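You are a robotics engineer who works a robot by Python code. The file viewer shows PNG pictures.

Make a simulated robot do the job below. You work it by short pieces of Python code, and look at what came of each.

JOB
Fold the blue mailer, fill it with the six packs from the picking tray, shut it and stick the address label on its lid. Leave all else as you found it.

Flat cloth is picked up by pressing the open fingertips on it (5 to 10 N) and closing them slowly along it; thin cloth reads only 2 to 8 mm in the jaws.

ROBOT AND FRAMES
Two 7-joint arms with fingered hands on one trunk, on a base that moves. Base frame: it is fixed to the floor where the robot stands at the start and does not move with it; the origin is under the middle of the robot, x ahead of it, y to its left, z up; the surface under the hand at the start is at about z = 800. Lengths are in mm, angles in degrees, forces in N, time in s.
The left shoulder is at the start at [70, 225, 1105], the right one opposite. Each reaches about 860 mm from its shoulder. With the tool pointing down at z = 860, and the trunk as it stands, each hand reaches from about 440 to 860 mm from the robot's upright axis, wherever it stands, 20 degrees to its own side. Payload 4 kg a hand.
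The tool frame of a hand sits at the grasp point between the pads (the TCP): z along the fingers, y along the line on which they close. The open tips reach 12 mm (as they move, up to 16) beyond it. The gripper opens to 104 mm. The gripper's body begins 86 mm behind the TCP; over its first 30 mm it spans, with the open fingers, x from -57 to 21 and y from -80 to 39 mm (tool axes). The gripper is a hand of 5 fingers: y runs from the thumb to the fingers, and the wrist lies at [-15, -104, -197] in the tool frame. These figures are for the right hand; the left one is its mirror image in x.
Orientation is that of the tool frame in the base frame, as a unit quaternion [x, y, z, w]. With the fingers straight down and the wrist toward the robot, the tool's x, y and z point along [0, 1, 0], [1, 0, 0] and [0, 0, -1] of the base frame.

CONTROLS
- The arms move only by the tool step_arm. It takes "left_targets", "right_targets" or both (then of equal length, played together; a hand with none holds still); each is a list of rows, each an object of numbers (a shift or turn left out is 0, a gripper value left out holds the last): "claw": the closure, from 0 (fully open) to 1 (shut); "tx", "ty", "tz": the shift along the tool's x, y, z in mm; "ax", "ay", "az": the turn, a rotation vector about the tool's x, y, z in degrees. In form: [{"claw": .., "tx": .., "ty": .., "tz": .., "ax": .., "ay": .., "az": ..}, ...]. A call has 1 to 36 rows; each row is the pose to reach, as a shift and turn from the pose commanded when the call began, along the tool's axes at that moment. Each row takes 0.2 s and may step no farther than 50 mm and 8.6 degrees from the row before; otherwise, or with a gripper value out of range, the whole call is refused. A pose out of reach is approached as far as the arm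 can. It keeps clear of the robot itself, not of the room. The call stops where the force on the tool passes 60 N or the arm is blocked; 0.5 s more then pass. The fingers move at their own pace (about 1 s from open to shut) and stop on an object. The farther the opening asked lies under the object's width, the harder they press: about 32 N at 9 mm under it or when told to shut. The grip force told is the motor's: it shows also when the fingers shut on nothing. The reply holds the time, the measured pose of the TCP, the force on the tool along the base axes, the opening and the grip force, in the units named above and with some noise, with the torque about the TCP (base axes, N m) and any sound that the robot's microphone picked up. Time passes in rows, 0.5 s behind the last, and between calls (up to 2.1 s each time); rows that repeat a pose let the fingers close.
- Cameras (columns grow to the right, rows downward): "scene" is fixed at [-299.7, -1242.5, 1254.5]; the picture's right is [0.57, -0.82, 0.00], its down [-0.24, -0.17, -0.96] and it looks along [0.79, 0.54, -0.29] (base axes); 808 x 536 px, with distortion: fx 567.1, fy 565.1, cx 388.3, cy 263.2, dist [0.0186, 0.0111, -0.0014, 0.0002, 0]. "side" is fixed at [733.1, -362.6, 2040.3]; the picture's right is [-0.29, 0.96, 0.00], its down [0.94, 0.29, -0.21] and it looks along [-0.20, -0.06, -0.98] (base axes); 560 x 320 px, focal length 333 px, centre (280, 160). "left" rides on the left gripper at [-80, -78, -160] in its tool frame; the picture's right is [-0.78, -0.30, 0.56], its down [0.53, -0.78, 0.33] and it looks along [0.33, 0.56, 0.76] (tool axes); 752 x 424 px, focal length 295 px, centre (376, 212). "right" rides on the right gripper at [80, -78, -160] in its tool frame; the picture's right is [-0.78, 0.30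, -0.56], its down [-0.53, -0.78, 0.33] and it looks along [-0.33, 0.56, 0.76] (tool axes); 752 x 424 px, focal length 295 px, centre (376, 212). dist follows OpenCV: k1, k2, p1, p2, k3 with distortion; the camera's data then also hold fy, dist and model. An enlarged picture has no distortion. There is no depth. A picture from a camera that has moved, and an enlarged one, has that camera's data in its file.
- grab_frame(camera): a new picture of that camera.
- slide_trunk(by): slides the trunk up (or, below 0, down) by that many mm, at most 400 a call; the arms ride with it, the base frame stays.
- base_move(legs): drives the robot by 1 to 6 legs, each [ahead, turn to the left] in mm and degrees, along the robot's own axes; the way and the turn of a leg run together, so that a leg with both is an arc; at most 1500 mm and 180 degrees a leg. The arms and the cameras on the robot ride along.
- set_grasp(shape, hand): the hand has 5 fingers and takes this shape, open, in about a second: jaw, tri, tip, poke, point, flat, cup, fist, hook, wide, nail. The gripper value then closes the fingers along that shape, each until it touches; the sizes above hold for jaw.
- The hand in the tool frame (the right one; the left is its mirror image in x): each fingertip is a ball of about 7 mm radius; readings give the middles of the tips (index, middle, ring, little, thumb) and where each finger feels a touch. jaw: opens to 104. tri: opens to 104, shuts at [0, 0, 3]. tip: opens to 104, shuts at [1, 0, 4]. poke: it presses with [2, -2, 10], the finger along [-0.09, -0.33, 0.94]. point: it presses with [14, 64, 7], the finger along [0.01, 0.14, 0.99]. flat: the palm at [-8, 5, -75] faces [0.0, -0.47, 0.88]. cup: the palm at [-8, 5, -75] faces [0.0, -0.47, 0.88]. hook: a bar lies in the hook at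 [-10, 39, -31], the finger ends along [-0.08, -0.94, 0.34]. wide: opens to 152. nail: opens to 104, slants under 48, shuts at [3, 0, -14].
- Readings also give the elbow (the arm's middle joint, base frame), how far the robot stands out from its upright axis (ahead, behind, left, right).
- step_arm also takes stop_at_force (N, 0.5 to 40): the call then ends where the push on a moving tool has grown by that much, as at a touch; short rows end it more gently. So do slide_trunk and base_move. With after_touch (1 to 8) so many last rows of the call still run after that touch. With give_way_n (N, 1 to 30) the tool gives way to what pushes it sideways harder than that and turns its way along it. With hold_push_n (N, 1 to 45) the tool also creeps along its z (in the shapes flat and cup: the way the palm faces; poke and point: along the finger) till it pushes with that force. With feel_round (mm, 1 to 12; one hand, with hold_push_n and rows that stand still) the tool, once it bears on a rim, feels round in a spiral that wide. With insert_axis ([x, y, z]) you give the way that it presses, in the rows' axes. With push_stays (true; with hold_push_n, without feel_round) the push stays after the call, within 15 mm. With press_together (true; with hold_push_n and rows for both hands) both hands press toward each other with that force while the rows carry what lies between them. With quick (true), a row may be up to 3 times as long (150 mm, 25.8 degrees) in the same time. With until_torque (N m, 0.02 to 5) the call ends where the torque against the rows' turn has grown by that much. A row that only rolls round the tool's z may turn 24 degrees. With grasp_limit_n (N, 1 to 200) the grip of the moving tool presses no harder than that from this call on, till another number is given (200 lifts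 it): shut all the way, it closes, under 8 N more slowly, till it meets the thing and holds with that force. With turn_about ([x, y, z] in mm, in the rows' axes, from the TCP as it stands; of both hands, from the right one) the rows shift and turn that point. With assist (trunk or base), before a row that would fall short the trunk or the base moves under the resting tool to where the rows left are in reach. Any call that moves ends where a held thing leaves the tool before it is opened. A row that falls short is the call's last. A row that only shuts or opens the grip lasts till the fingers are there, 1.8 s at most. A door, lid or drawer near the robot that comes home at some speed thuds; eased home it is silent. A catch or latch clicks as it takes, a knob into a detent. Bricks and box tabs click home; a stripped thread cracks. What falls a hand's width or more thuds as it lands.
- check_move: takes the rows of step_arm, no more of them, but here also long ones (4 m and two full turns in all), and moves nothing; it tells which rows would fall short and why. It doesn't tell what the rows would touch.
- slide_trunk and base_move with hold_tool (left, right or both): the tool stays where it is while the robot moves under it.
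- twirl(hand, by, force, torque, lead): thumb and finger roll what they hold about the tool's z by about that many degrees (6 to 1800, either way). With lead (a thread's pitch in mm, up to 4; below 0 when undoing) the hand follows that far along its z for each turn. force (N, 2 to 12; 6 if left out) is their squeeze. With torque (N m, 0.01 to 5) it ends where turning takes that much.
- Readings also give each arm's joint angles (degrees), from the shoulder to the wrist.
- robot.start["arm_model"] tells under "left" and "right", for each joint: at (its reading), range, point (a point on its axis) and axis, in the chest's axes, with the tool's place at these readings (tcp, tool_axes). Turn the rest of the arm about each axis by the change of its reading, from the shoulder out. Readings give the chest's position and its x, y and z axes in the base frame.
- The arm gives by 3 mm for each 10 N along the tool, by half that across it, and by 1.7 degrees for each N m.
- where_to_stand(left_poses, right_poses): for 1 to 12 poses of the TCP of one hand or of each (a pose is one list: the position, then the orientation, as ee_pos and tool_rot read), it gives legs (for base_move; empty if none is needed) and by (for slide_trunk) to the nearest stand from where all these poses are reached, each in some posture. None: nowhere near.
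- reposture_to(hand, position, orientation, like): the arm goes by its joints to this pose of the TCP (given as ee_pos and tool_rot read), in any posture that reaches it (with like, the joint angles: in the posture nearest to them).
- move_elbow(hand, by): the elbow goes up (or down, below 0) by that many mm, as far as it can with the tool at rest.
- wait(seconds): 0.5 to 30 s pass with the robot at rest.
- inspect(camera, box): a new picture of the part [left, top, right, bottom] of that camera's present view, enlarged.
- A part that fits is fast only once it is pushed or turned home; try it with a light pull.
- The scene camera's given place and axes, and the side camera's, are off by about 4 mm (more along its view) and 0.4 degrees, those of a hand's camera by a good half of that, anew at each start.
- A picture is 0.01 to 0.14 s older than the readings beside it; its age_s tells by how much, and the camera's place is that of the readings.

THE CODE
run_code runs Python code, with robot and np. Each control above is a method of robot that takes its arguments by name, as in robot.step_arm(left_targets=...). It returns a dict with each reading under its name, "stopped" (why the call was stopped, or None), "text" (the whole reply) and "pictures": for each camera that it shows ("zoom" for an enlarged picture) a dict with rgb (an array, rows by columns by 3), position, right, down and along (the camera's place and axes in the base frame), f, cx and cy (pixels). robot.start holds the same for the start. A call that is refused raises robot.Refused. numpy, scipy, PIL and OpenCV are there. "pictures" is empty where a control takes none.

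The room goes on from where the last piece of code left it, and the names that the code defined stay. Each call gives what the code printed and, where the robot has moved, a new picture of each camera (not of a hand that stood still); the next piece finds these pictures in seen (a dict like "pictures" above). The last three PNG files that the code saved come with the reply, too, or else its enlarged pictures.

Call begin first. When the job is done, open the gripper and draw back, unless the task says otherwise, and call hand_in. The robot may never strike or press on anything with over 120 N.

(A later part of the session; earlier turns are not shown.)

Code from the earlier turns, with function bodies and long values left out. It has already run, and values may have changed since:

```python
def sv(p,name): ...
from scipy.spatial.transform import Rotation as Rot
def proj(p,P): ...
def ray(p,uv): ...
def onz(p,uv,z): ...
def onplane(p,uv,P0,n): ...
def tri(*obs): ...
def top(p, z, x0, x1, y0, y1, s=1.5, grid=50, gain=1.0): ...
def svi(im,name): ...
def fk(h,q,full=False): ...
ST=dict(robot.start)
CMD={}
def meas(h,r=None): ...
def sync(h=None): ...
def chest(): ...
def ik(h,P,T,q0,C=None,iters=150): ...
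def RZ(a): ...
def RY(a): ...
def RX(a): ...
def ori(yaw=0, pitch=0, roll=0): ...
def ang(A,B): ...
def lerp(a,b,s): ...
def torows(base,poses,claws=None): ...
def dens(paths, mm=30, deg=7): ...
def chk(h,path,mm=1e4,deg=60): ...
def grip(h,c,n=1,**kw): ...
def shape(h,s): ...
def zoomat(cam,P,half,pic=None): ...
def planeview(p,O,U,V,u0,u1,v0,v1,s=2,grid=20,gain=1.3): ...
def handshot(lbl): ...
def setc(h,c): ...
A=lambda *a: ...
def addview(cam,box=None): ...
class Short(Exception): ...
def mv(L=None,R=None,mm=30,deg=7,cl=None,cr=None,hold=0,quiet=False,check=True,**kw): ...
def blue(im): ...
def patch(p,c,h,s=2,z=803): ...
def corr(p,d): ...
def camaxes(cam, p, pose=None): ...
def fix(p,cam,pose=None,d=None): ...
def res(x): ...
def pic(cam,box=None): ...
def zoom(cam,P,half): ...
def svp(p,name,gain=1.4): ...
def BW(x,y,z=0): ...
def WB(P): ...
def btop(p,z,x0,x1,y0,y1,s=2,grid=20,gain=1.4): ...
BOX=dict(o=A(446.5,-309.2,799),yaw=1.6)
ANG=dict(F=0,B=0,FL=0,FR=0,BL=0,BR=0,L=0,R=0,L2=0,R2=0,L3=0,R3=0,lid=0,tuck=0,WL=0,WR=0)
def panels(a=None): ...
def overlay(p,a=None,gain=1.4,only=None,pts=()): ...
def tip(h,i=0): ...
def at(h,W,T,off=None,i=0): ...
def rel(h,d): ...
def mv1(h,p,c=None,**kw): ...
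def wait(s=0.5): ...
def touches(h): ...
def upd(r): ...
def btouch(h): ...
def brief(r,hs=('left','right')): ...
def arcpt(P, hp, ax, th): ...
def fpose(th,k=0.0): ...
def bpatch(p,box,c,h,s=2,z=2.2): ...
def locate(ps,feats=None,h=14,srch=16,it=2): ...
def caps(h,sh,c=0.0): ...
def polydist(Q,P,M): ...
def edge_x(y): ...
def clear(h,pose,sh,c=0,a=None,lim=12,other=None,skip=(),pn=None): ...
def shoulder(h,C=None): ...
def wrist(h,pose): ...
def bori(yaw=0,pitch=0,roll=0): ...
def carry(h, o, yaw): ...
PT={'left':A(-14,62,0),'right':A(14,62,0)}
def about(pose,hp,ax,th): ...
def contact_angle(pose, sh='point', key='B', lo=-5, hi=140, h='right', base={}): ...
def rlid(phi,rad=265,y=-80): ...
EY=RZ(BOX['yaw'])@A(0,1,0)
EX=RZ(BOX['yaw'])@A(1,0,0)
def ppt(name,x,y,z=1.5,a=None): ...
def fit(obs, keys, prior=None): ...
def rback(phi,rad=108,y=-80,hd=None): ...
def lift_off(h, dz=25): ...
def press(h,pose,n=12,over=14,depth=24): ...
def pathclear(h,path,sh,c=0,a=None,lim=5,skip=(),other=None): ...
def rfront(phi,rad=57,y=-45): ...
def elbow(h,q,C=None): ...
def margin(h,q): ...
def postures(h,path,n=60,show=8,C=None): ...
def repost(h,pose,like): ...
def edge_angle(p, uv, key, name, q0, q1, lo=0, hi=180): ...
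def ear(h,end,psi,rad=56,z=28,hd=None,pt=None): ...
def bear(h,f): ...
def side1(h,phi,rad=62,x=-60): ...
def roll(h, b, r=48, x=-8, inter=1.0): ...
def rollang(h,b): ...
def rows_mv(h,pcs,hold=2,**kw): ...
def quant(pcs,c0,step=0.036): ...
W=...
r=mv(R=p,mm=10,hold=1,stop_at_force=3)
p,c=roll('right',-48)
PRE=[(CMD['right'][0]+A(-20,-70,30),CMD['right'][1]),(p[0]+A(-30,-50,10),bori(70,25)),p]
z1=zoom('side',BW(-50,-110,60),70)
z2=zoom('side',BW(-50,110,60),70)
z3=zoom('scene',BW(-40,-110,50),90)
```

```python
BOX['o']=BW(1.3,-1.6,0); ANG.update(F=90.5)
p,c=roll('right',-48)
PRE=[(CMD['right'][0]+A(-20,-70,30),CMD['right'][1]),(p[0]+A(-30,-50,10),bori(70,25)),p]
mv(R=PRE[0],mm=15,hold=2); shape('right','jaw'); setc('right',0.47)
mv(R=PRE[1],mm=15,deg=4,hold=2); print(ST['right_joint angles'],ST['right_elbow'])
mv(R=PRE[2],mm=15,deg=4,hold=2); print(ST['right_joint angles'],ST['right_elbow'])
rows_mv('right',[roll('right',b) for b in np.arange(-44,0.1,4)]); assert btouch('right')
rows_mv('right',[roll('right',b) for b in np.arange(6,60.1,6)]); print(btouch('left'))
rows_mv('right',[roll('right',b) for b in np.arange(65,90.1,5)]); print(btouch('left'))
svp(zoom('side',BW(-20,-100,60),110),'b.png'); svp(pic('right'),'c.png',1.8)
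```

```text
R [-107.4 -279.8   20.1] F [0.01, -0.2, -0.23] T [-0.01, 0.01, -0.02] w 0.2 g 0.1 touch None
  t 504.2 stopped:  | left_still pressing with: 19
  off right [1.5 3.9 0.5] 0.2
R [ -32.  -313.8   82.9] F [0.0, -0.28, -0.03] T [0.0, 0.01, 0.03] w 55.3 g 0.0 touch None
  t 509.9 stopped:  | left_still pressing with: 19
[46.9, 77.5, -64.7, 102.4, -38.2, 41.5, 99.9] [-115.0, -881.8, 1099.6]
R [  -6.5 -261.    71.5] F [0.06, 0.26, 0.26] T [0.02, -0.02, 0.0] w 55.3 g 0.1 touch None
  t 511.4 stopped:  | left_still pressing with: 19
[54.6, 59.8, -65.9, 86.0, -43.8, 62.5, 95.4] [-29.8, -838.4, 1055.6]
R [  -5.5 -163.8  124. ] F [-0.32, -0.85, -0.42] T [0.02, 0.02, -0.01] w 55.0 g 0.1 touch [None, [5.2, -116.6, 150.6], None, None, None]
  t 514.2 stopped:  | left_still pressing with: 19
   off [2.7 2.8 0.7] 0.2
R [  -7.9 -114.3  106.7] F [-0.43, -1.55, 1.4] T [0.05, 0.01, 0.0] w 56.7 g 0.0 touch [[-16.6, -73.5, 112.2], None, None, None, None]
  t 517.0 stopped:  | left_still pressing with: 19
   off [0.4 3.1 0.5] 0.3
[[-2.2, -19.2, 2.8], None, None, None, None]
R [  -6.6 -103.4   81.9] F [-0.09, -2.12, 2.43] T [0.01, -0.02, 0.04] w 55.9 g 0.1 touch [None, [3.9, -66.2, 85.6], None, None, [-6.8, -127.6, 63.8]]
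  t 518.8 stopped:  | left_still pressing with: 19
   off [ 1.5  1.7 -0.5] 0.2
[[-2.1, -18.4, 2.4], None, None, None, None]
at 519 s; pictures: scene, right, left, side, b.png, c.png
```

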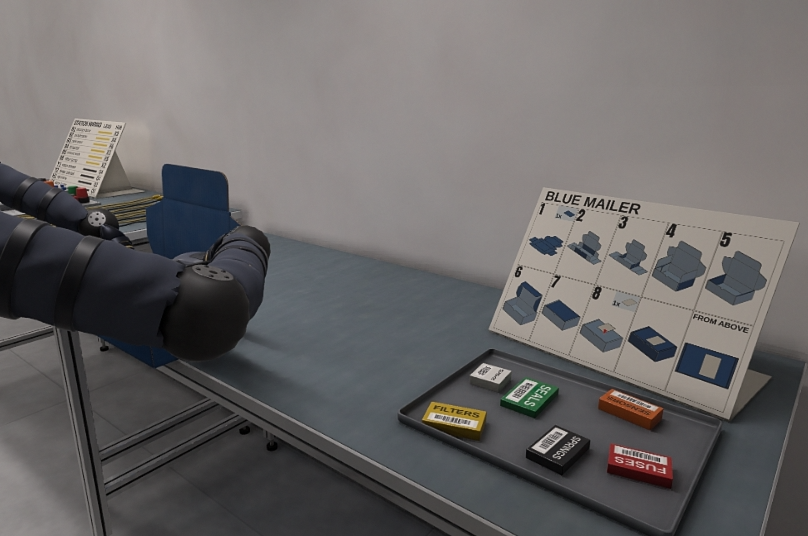

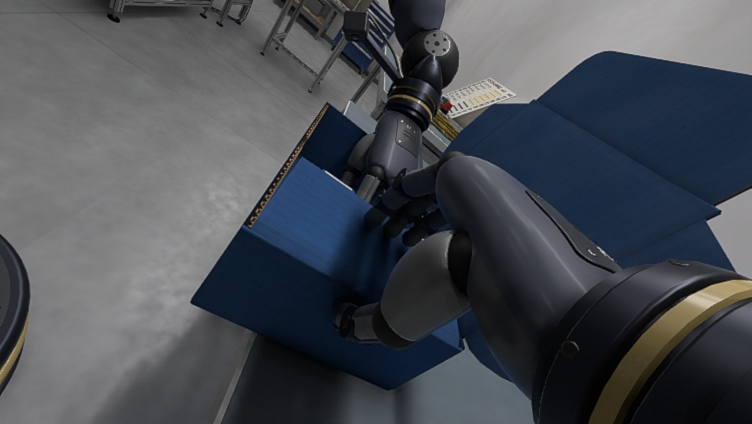

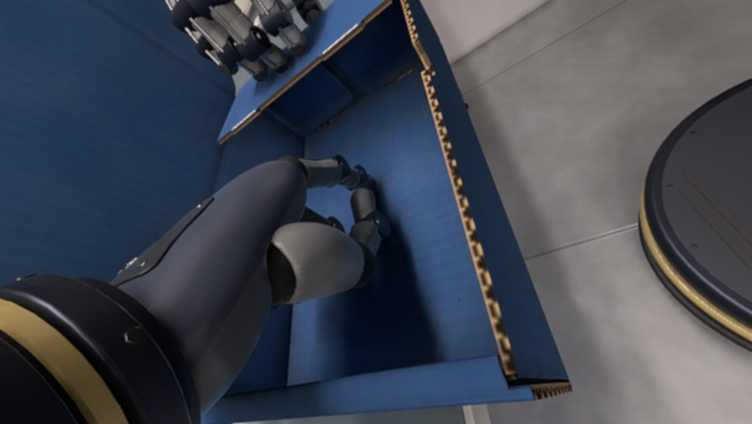

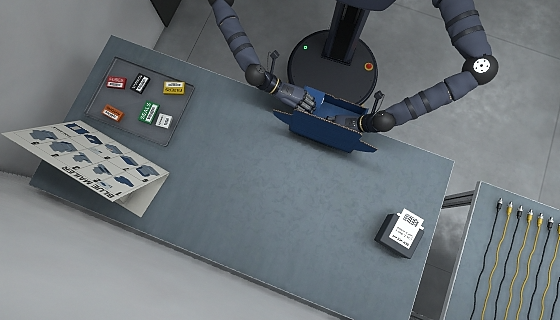

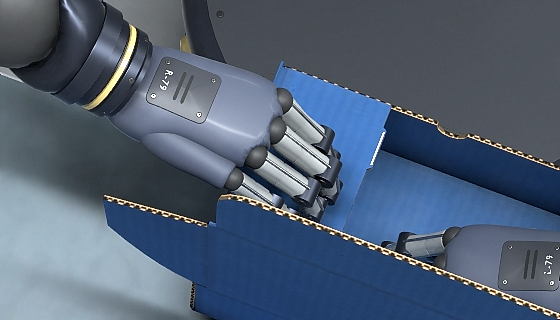

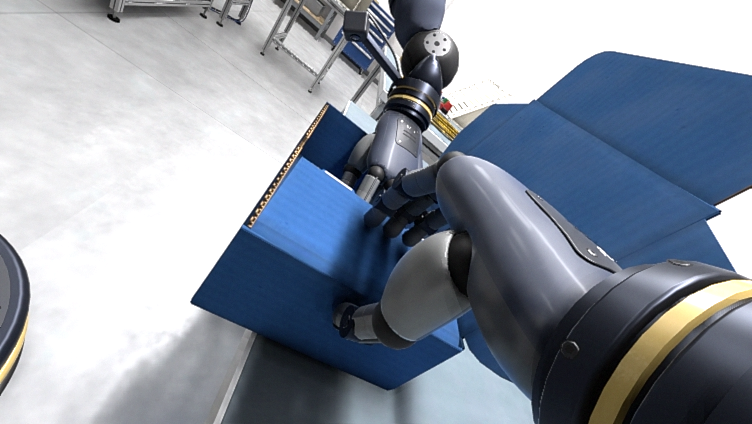

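```python
pcs=quant([roll('right',b,inter=0.5) for b in np.arange(95,110.1,5)],roll('right',90)[1])
r=rows_mv('right',pcs); assert r['right_mean force'][2]<6.5
pcs=quant([roll('right',b,inter=0.5) for b in np.arange(115,135.1,5)],pcs[-1][1])
r=rows_mv('right',pcs); assert r['right_mean force'][2]<7
pcs=quant([roll('right',b,inter=0.5,r=np.interp(b,[135,165],[48,45])) for b in np.arange(141,165.1,6)],pcs[-1][1],0.03)
rows_mv('right',pcs); print(btouch('left'))
svp(pic('left',[230,20,470,155]),'a.png',1.6)
```

```text
R [  -5.7 -103.    69.3] F [-0.26, -1.83, 2.94] T [0.06, -0.06, 0.02] w 55.0 g 0.0 touch [None, [6.0, -66.9, 67.0], None, None, [-5.7, -129.6, 56.6]]
  t 520.1 stopped:  | left_still pressing with: 19
   off [ 2.3  0.8 -1. ] 0.3
R [  -6.9 -102.9   56.6] F [-0.24, -3.62, 3.68] T [-0.02, -0.03, 0.02] w 44.0 g 7.1 touch [[-13.5, -79.4, 49.4], [5.8, -75.5, 47.7], None, None, [-6.8, -128.6, 52.3]]
  t 522.0 stopped:  | left_still pressing with: 19
   off [1.5 3.8 0.1] 0.2
R [  -6.7 -120.    46.5] F [-1.7, -12.5, 7.71] T [-0.04, 0.01, -0.03] w 20.7 g 7.5 touch [[-13.2, -114.5, 42.5], None, None, None, [-6.9, -128.7, 46.9]]
  t 524.0 stopped:  | left_still pressing with: 19
   off [ 1.  -4.1  1.6] 0.3
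[[-1.5, -20.1, 2.5], None, None, None, None]
at 524 s; pictures: scene, right, left, side, a.png
```

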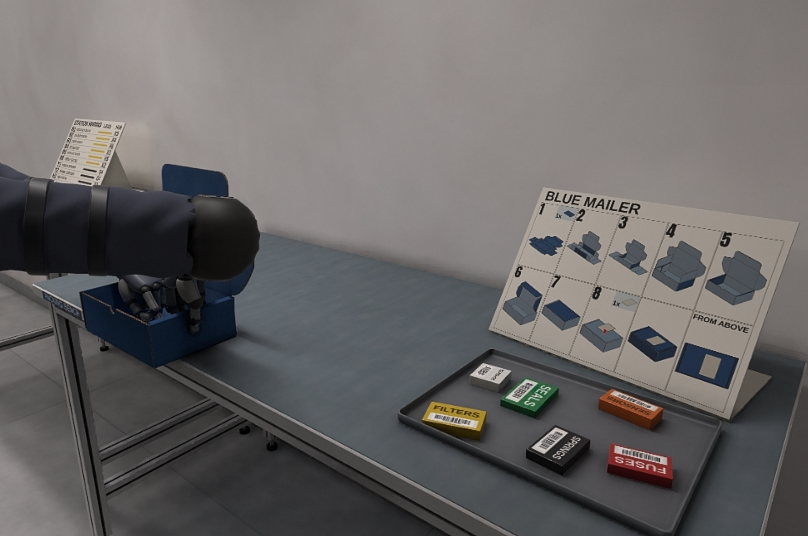

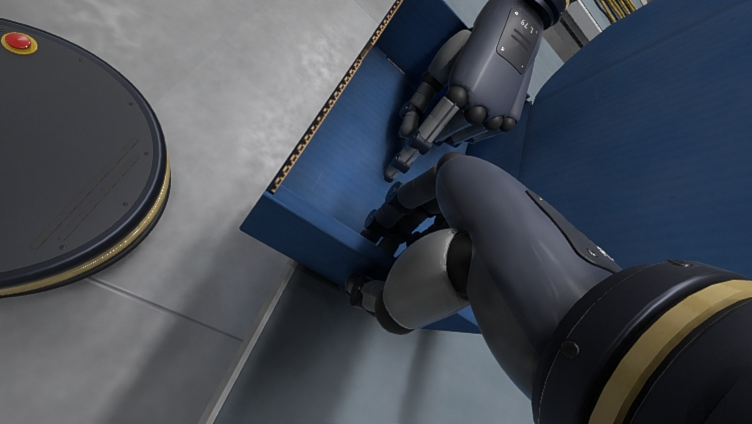

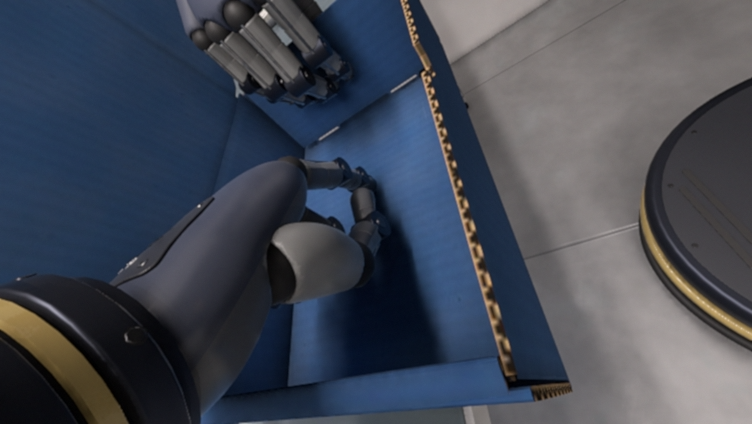

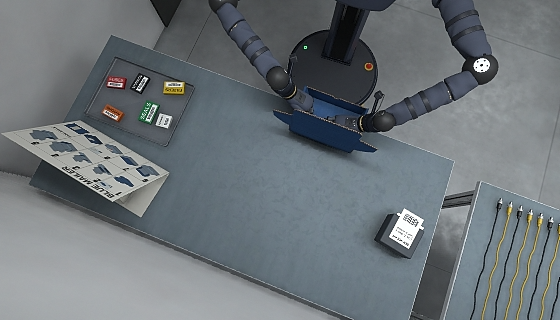

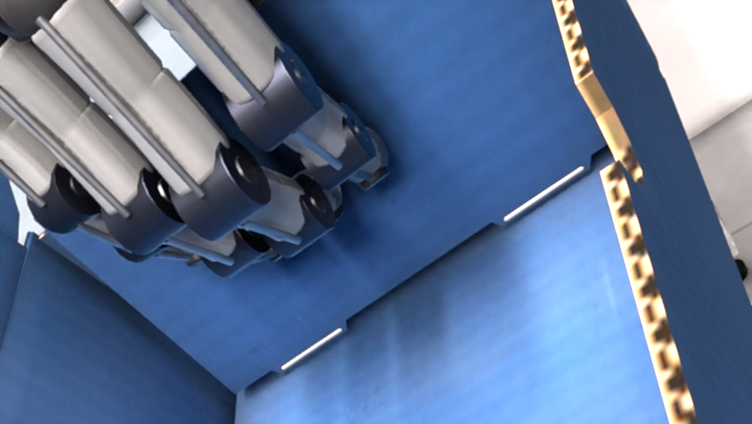

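```python
Tq=CMD['right'][1]
q1=(BW(-8,-120,47),Tq); q2=(BW(-8,-123.5,47.5),Tq)
r=rows_mv('right',[(q1,0.82),(q2,0.9),(q2,1.0),(q2,1.0)],hold=3)
svp(pic('left',[230,20,470,155]),'a.png',1.6)
```

```text
R [  -7.2 -124.    44.8] F [-0.59, -5.06, -0.08] T [0.03, 0.01, 0.06] w 10.0 g 32.0 touch [[-11.6, -119.3, 41.8], [4.4, -119.1, 42.2], [20.1, -118.6, 44.9], None, [-6.6, -127.7, 43.6]]
  t 526.6 stopped:  | left_still pressing with: 19
   off [ 0.8 -0.6 -2.7] 0.1
at 527 s; pictures: scene, right, side, a.png
```

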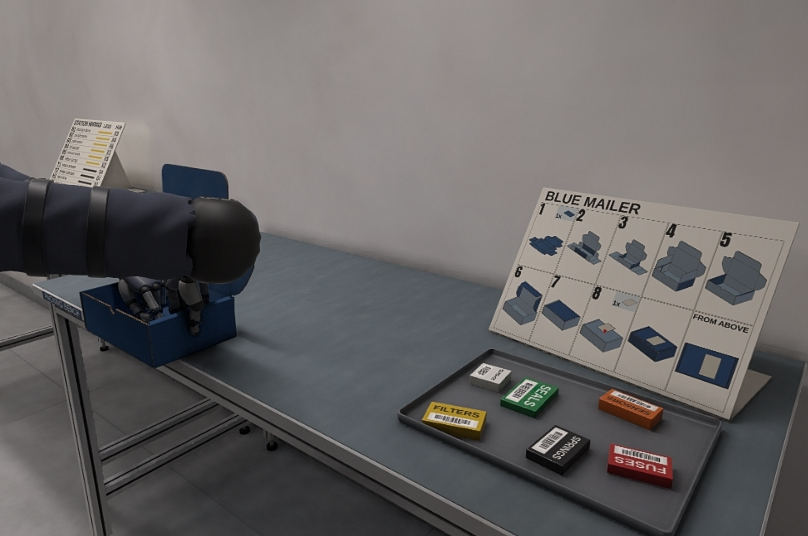

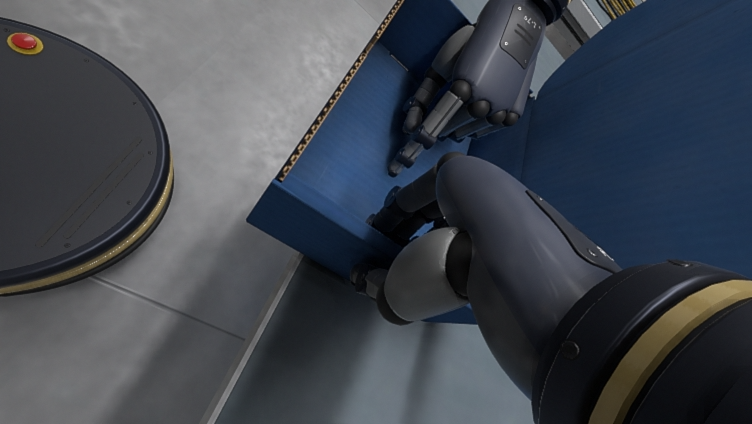

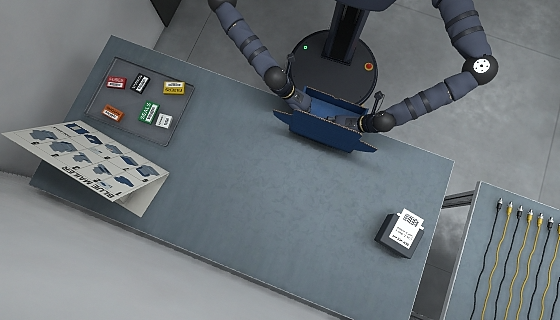

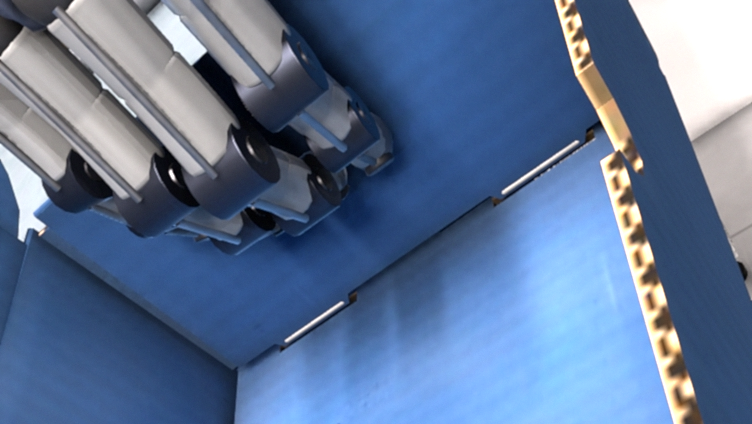

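```python
pc=CMD['right']
r=rows_mv('right',[((pc[0]+A(0,0,-3)-EY*1,pc[1]),1.0),((pc[0]+A(0,0,-6)-EY*1.5,pc[1]),1.0)],hold=3)
q=(pc[0]-EY*1.0+A(0,0,-2),pc[1])
r=rows_mv('right',[(q,1.0),(q,0.85),(q,0.75)],hold=3)
svp(pic('left',[230,20,470,155]),'a.png',1.6)
```

```text
R [  -8.  -125.6   44.9] F [-2.47, -4.11, 8.43] T [0.05, 0.05, 0.1] w 10.3 g 31.7 touch [[-10.5, -120.6, 41.9], [3.1, -121.0, 42.4], [18.7, -121.3, 45.5], None, [-7.1, -130.2, 44.3]]
  t 527.8 stopped:  | left_still pressing with: 19
   off [-0.1 -0.6  3.4] 0.3
R [  -5.3 -121.8   44.5] F [0.04, 0.72, 0.79] T [-0.01, 0.0, -0.01] w 29.1 g 0.0 touch [[-11.4, -108.1, 37.1], [4.3, -108.7, 36.2], None, None, None]
  t 530.1 stopped:  | left_still pressing with: 19
   off [ 2.9  2.4 -1. ] 0.1
at 530 s; pictures: scene, right, side, a.png
```

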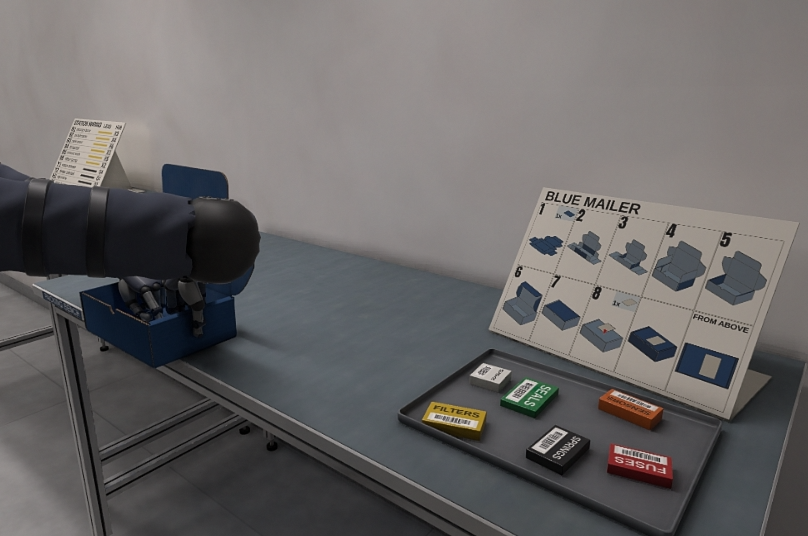

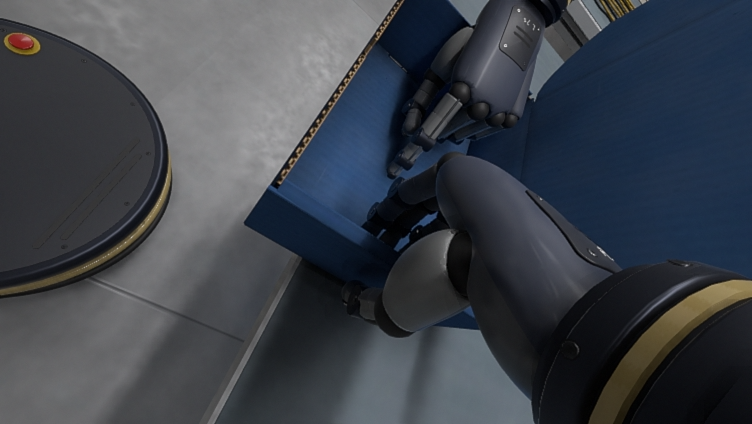

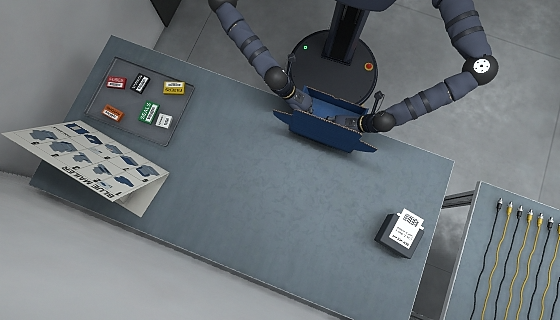

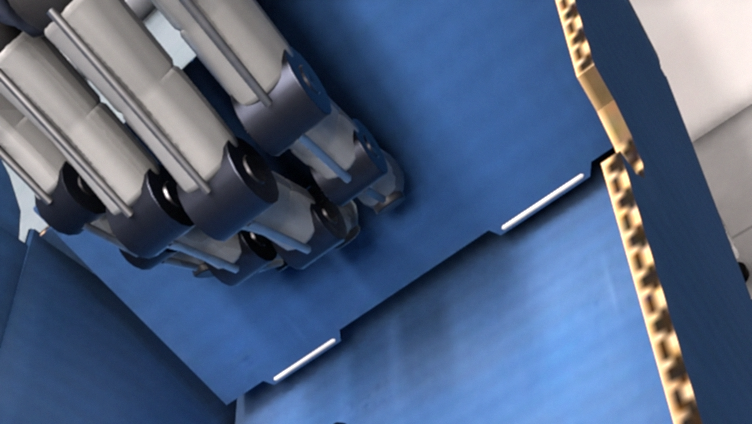

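```python
q=(pc[0]-EY*1.0+A(0,0,-2),pc[1])
r=rows_mv('right',[(q,0.85),(q,1.0),(q,1.0)],hold=3)
svp(zoom('right',BW(-80,-122,75),22),'a.png',2.0)
svp(zoom('left',BW(-80,122,75),25),'b.png',2.0)
svp(zoom('left',BW(43,-119,5),25),'c.png',2.0)
```

```text
R [  -4.9 -126.    45.1] F [-0.67, -4.12, 0.16] T [0.06, 0.01, 0.06] w 11.5 g 32.0 touch [[-10.7, -119.5, 40.7], [6.2, -118.2, 41.6], [21.9, -120.1, 45.1], None, [-4.9, -129.7, 45.4]]
  t 532.1 stopped:  | left_still pressing with: 19
   off [ 3.  -1.8 -0.4] 0.2
at 532 s; pictures: scene, right, side, a.png, b.png, c.png
```

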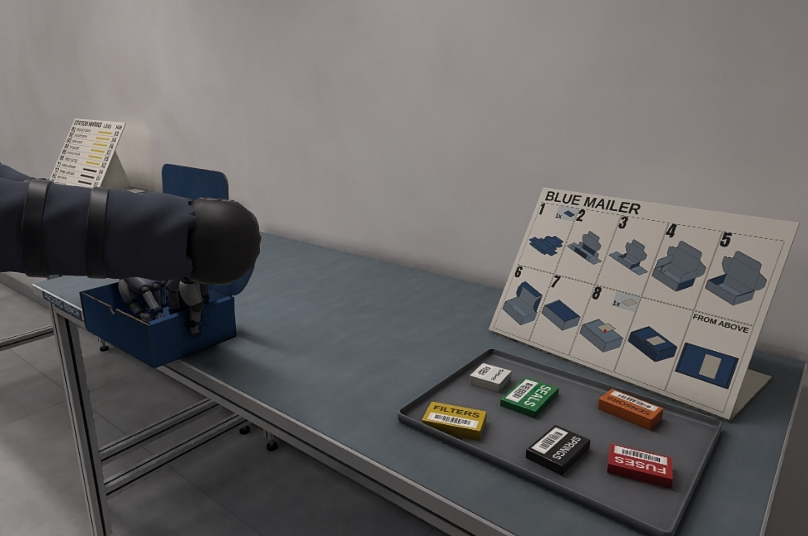

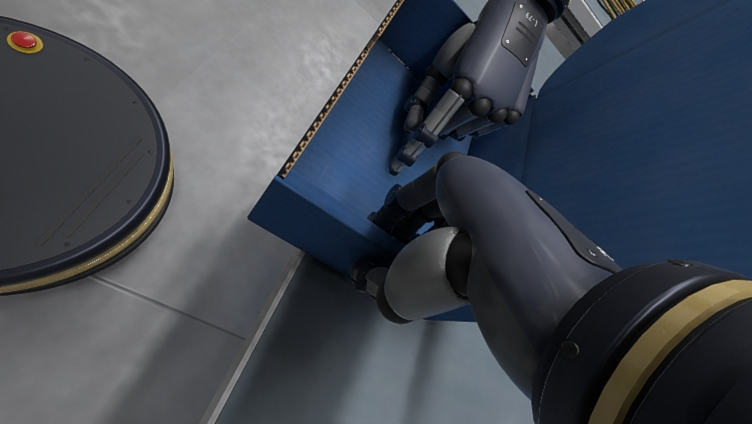

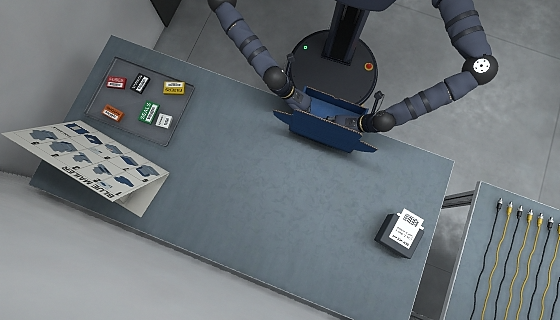

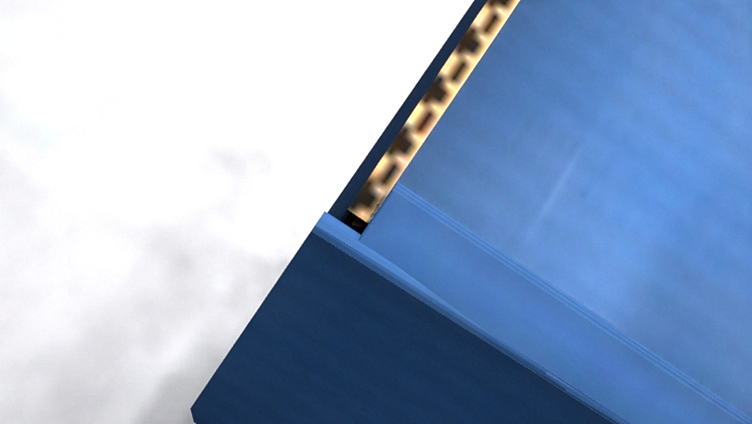

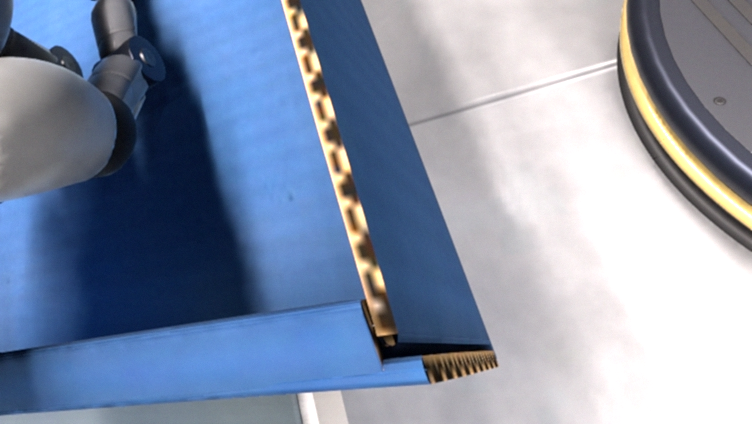

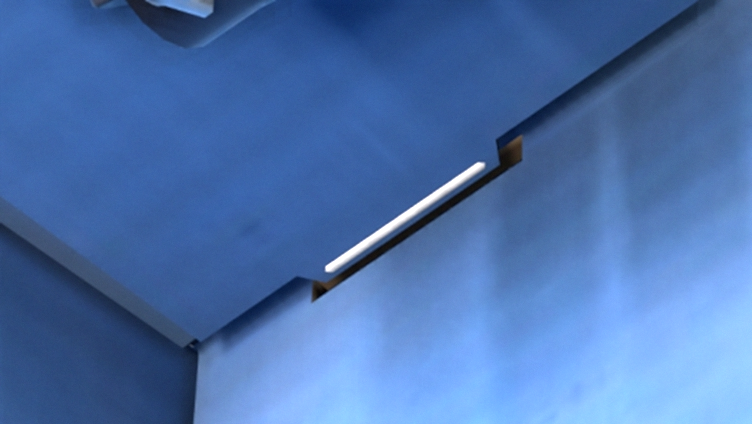

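```python
q0=CMD['right']
def rot_about(pose,c,ax,th):
    Rm=Rot.from_rotvec(np.array(ax)*np.radians(th)).as_matrix(); return (c+Rm@(pose[0]-c),Rm@pose[1])
cth=BW(-5,-129,45)
for k,(dz,th) in enumerate(((-5,2),(-10,4),(-15,5))):
    q=rot_about((q0[0]+A(0,0,dz),q0[1]),cth,EX,-th)
    r=rows_mv('right',[(lerp(CMD['right'],q,0.5),1.0),(q,1.0)],hold=3); print(btouch('left'))
    if 'click' in r['text']: break
svp(zoom('left',BW(43,-119,5),25),'c.png',2.0)
```

```text
R [  -5.5 -125.2   42.7] F [-2.8, -8.74, 8.75] T [0.07, 0.02, 0.05] w 11.6 g 31.9 touch [[-9.7, -119.7, 38.7], [6.1, -119.6, 39.8], [21.5, -119.1, 43.3], None, [-6.6, -128.0, 43.9]]
  t 533.4 stopped:  | left_still pressing with: 19
   off [ 2.5 -0.7  2.4] 0.4
[[-1.4, -19.9, 2.4], None, None, None, None]
R [  -7.6 -124.3   42.3] F [-4.13, -7.95, 16.09] T [0.05, -0.01, 0.09] w 12.0 g 31.9 touch [[-11.1, -118.3, 39.4], [4.6, -119.9, 39.8], [20.2, -119.7, 42.9], None, [-8.3, -127.8, 43.2]]
  t 534.5 stopped:  | left_still pressing with: 19
   off [0.4 0.8 7.1] 0.4
[[-1.0, -18.8, 2.0], None, None, None, None]
R [  -6.9 -123.5   42.2] F [-3.69, -8.54, 24.08] T [0.06, -0.02, 0.07] w 12.4 g 32.3 touch [[-11.4, -119.1, 39.5], [4.9, -119.4, 38.3], [19.5, -120.0, 42.5], None, [-7.2, -128.6, 43.0]]
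  t 535.6 stopped:  | left_still pressing with: 19
   off [ 1.3  2.2 12. ] 0.7
[[-2.0, -18.8, 3.5], None, None, None, None]
at 536 s; pictures: scene, right, side, c.png
```

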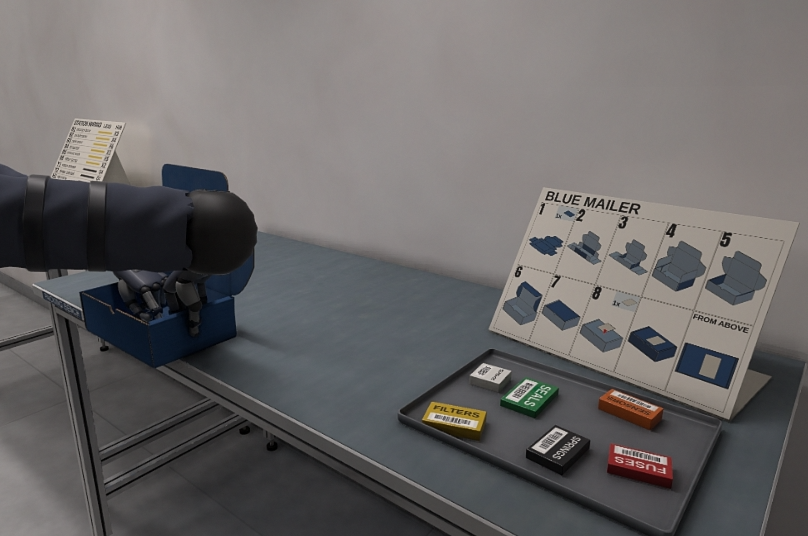

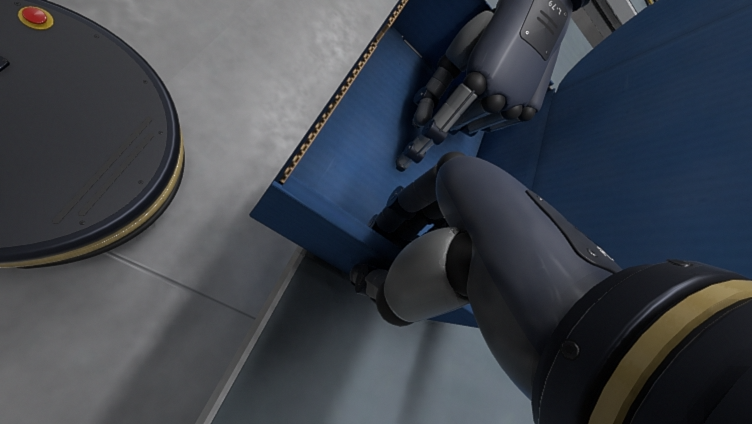

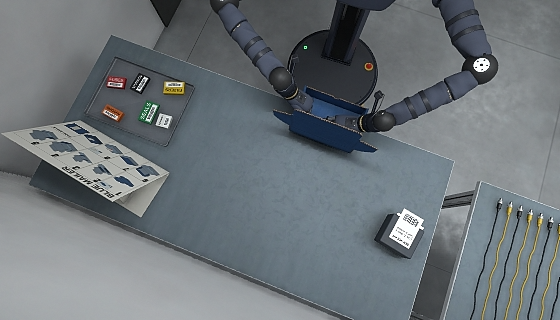

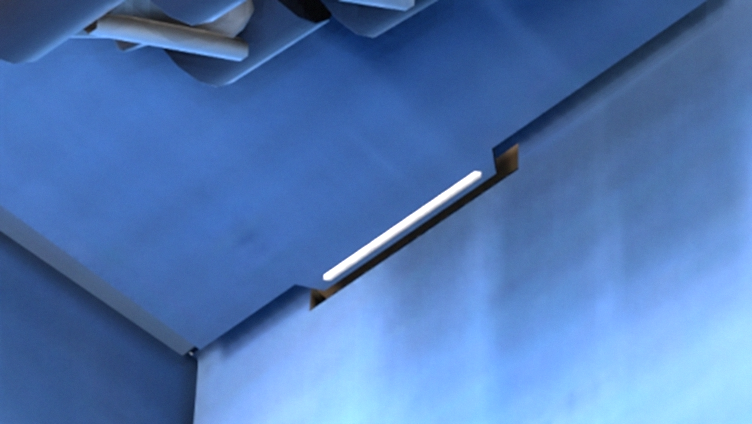

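```python
qn=(BW(-7,-126.5,44),q0[1])
r=rows_mv('right',[(lerp(CMD['right'],qn,0.5),1.0),(qn,1.0)],hold=3)
r=rows_mv('right',[(qn,1.0)]*3,hold=3,grasp_limit_n=14)
r=rows_mv('right',[(qn,1.0)]*3,hold=3,grasp_limit_n=7)
svp(zoom('left',BW(43,-119,5),25),'c.png',2.0)
```

```text
R [  -7.7 -124.9   44.2] F [-2.2, -2.53, -0.01] T [0.01, 0.01, 0.14] w 11.8 g 32.1 touch [[-11.8, -119.4, 42.4], [5.0, -118.8, 41.0], [20.9, -120.6, 43.6], None, [-7.6, -128.8, 44.6]]
  t 537.1 stopped:  | left_still pressing with: 19
   off [-0.6  1.6  0.2] 0.3
R [  -6.3 -123.8   44. ] F [-1.24, -2.79, 0.89] T [0.04, 0.03, 0.06] w 11.9 g 14.3 touch [[-13.0, -119.3, 40.9], [4.4, -119.3, 40.9], [20.2, -118.8, 44.0], None, [-7.6, -127.8, 42.2]]
  t 538.5 stopped:  | left_still pressing with: 19
   off [0.9 2.6 0. ] 0.2
R [  -6.5 -124.7   45. ] F [-1.17, -2.37, 1.17] T [-0.03, 0.0, 0.02] w 12.7 g 7.3 touch [[-12.4, -120.7, 41.5], [4.3, -121.8, 41.1], [22.2, -120.9, 43.6], None, [-7.3, -129.5, 44.0]]
  t 539.8 stopped:  | left_still pressing with: 19
   off [0.6 1.7 1. ] 0.2
at 540 s; pictures: scene, right, left, side, c.png
```

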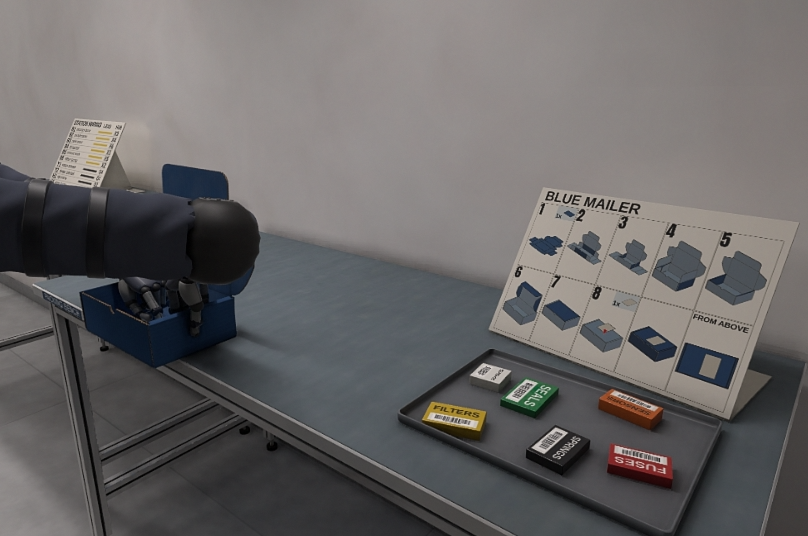

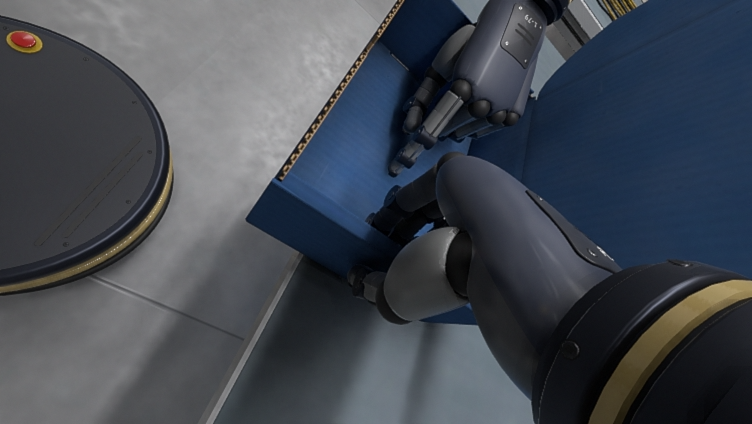

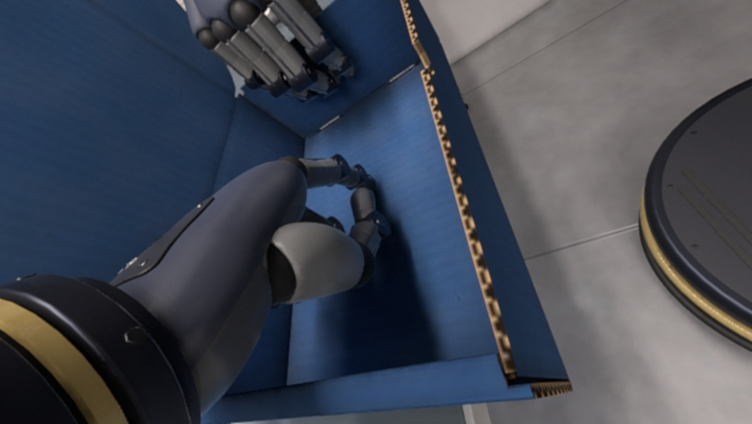

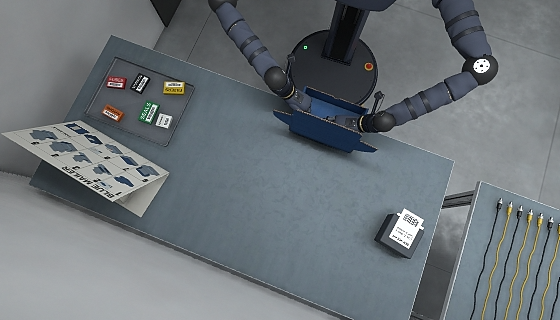

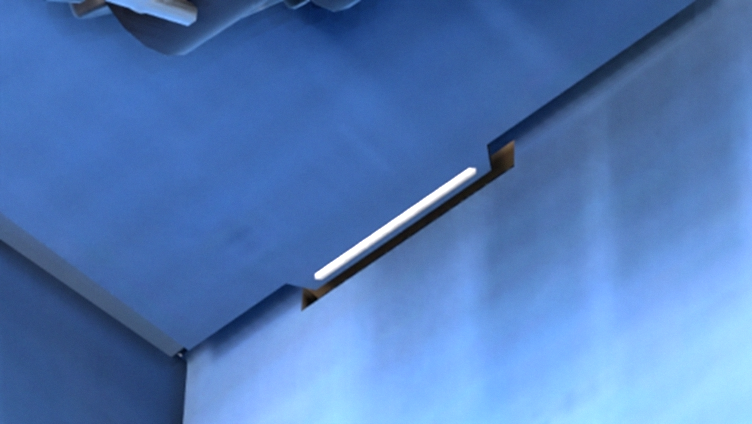

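```python
ims=[]
for g in(5,3.5,2.5):
    r=rows_mv('right',[(qn,1.0)]*3,hold=3,grasp_limit_n=g)
    ims.append(np.clip(zoom('left',BW(43,-119,5),25)['rgb']*1.8,0,255).astype(np.uint8)[100:340])
    if 'click' in r['text'] or r['right_gripper_width']>17: break
svi(np.vstack(ims),'a.png')
```

```text
R [  -6.5 -124.5   45.3] F [-0.66, -2.12, 1.46] T [-0.04, 0.0, 0.02] w 10.0 g 4.5 touch [[-12.2, -121.0, 41.0], None, [20.2, -120.5, 45.0], None, [-7.7, -129.9, 43.7]]
  t 541.2 stopped:  | left_still pressing with: 19
   off [0.6 1.9 1.3] 0.2
R [  -6.4 -124.2   45.3] F [-0.29, -1.76, 1.66] T [0.0, -0.01, 0.01] w 11.0 g 3.7 touch [[-13.1, -118.8, 41.1], [4.5, -120.1, 40.5], None, None, [-7.4, -129.6, 44.0]]
  t 542.5 stopped:  | left_still pressing with: 19
   off [0.7 2.2 1.3] 0.2
R [  -6.4 -124.3   45.2] F [-0.2, -1.02, 1.61] T [-0.03, -0.02, -0.02] w 10.1 g 2.6 touch [[-12.3, -118.9, 40.3], [5.2, -118.5, 39.7], None, None, [-7.2, -129.3, 43.2]]
  t 544.2 stopped:  | left_still pressing with: 19
   off [0.7 2.1 1.2] 0.2
at 544 s; pictures: scene, side, a.png
```

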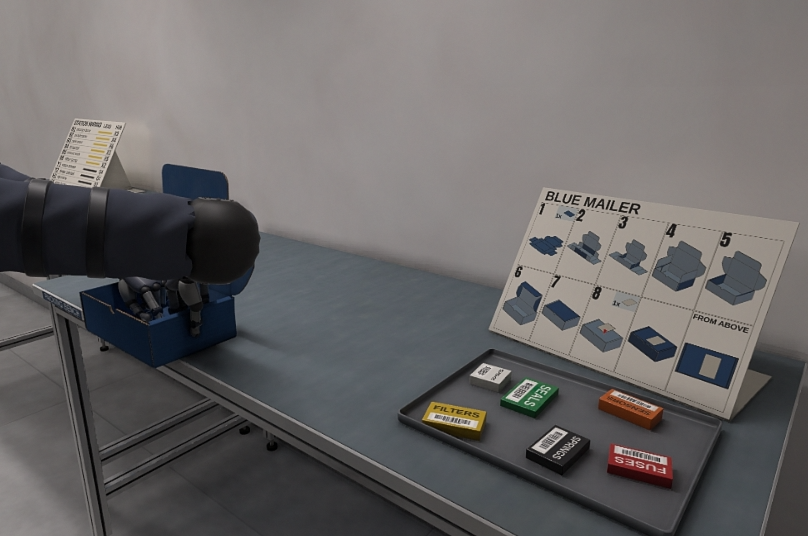

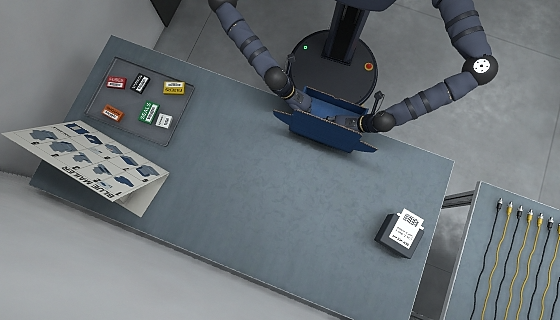

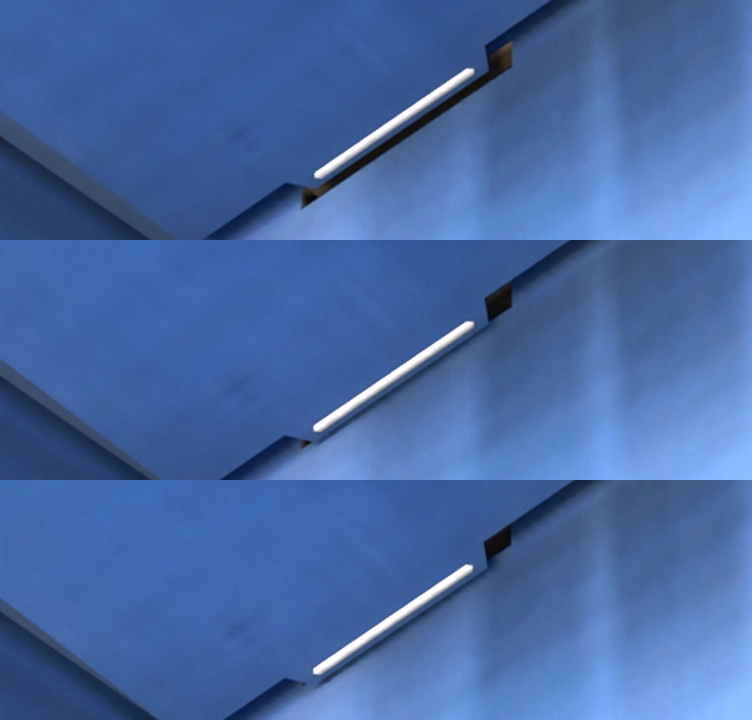

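```python
r=rows_mv('right',[(qn,1.0)]*3,hold=2,grasp_limit_n=12)
lift_off('left',30); mv(L=rel('left',[-10,30,85]),mm=20,hold=1)
ANG.update(R=90,R2=90,R3=90,FR=90,BR=90)
d=EX*62
mv(R=rel('right',d),mm=6,hold=2); BOX['o']=BOX['o']+d
LP=at('left',BW(-50,-121,81.5+7.5),bori(-35,0),PT['left'])
path=[(LP[0]+A(-10,20,45),LP[1]),(LP[0]+A(0,0,16),LP[1])]
print(pathclear('left',path,'point',lim=15,other=(meas('right'),'jaw',0.9)))
mv(L=path[0],mm=20,hold=1); mv(L=path[1],mm=10,hold=2)
svi(overlay(zoom('side',BW(-30,-60,60),110)),'a.png'); svi(overlay(zoom('left',BW(-50,-121,80),50),pts=[BW(-50,-121,81.5)],only=['R2','R','F']),'b.png'); svi(overlay(zoom('right',BW(-50,-121,80),50),pts=[BW(-50,-121,81.5)],only=['R2','R','F']),'c.png')
```

```text
R [  -5.9 -124.7   44.3] F [-0.25, -2.25, 0.8] T [-0.01, -0.01, 0.0] w 9.6 g 12.3 touch [[-12.2, -120.5, 41.2], [5.7, -119.7, 40.2], [21.9, -120.4, 42.5], [35.9, -119.5, 55.4], [-6.7, -129.0, 43.0]]
  t 545.3 stopped:  | left_still pressing with: 19
   off [1.2 1.7 0.3] 0.2
L [-12.3  77.7 104.4] F [-0.3, -0.5, -1.3] T [0.01, -0.01, 0.0] w 0.0 g 0.1 touch None
R [  57.1 -124.2   42.9] F [-1.73, 0.78, 1.93] T [-0.01, -0.06, 0.08] w 9.2 g 12.6 touch [[51.7, -119.6, 39.9], [67.9, -118.1, 36.9], [84.4, -118.5, 41.3], [98.8, -117.9, 54.4], [57.3, -127.7, 41.2]]
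  off right [ 2.3  2.2 -1.1] 0.4
{'index/other palm': 25}
Traceback (most recent call last):
  File "code82", line 10, in <module>
    mv(L=path[0],mm=20,hold=1); mv(L=path[1],mm=10,hold=2)
    ~~^^^^^^^^^^^^^^^^^^^^^^^^
  File "code12", line 23, in mv
    if 'every row is in reach' not in t: raise Short('not moved (row offset %d): '%i+t)
                                         ^^^^^^^^^^^^^^^^^^^^^^^^^^^^^^^^^^^^^^^^^^^^^^
Short: not moved (row offset 0): left hand would fall short: row 8, 9 (row 8: joint 5, 7 at its end (1 is at the shoulder); short by 12.0 mm and 4.0 degrees; another posture of the arm reaches the last pose; with assist the robot looks for a place from which the rows are in reach)
left fingertips at the last pose, as now bent (base frame): [[277.0, -410.0, 933.0], [238.0, -348.0, 992.0], [247.0, -334.0, 997.0], [253.0, -324.0, 1001.0], [249.0, -392.0, 960.0]]
at 551 s; pictures: scene, right, left, side
```

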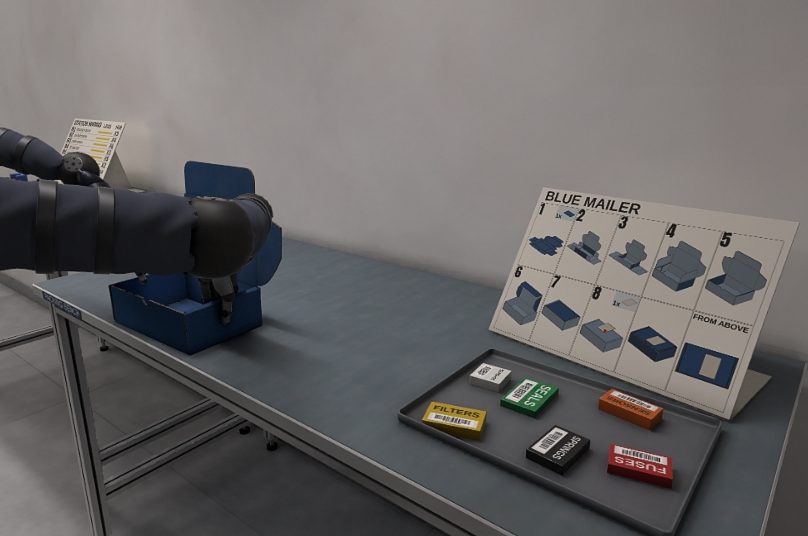

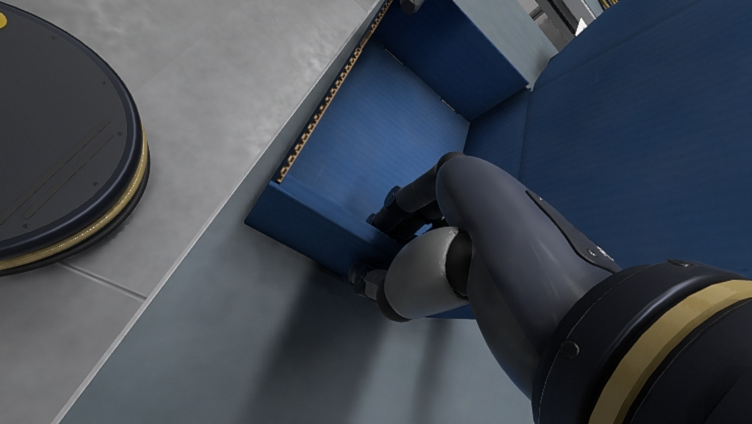

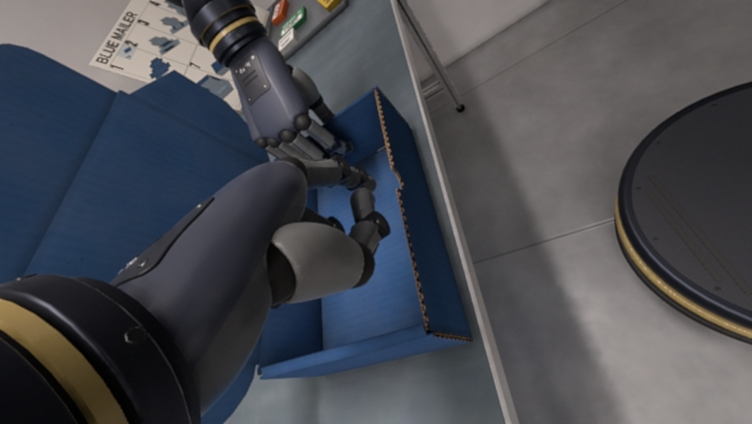

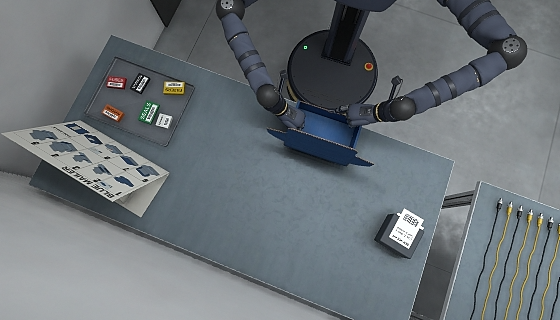

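```python
print(ST['left_joint angles'])
FL_=(A(200,20,990),ori(-25,5))
o=postures('left',[FL_,(LP[0]+A(-60,130,60),LP[1])]+path+[LP])
```

```text
[102.9, 45.7, -117.6, 98.8, -51.7, 39.7, 129.4]
8 [  13.   43.   26.  126.   67. -104.   -5.] [-86. 118. 928.] -> [ 39.  10. -44. 111.  28. -94.  19.]
8 [ 11.  47.  26. 126.  69. -99.  -4.] [-99. 133. 941.] -> [ 41.  12. -46. 111.  30. -92.  21.]
8 [  4.  56.  26. 126.  74. -90.  -1.] [-125.  163.  974.] -> [ 45.  15. -51. 111.  34. -89.  26.]
8 [ 108.   99. -101.  126.   89.  -55.    5.] [-182.  217. 1139.] -> [  92.   25. -104.  111.   54.  -55.   62.]
8 [ 109.   99. -102.  126.   88.  -55.    5.] [-182.  217. 1138.] -> [  93.   25. -105.  111.   54.  -55.   62.]
8 [ 137.  101. -126.  126.   86.  -61.    5.] [-177.  215. 1110.] -> [ 106.   20. -120.  111.   56.  -43.   73.]
8 [ -3.  63.  27. 126.  78. -81.   2.] [-146.  185. 1010.] -> [ 49.  18. -56. 111.  37. -86.  30.]
0 [  20.   33.   29.  126.   59. -115.  -12.] [-47.  70. 902.] -> [ 34.   3. -37. 111.  22. -97.  11.]
at 551 s; pictures: none, as the robot has not moved
```

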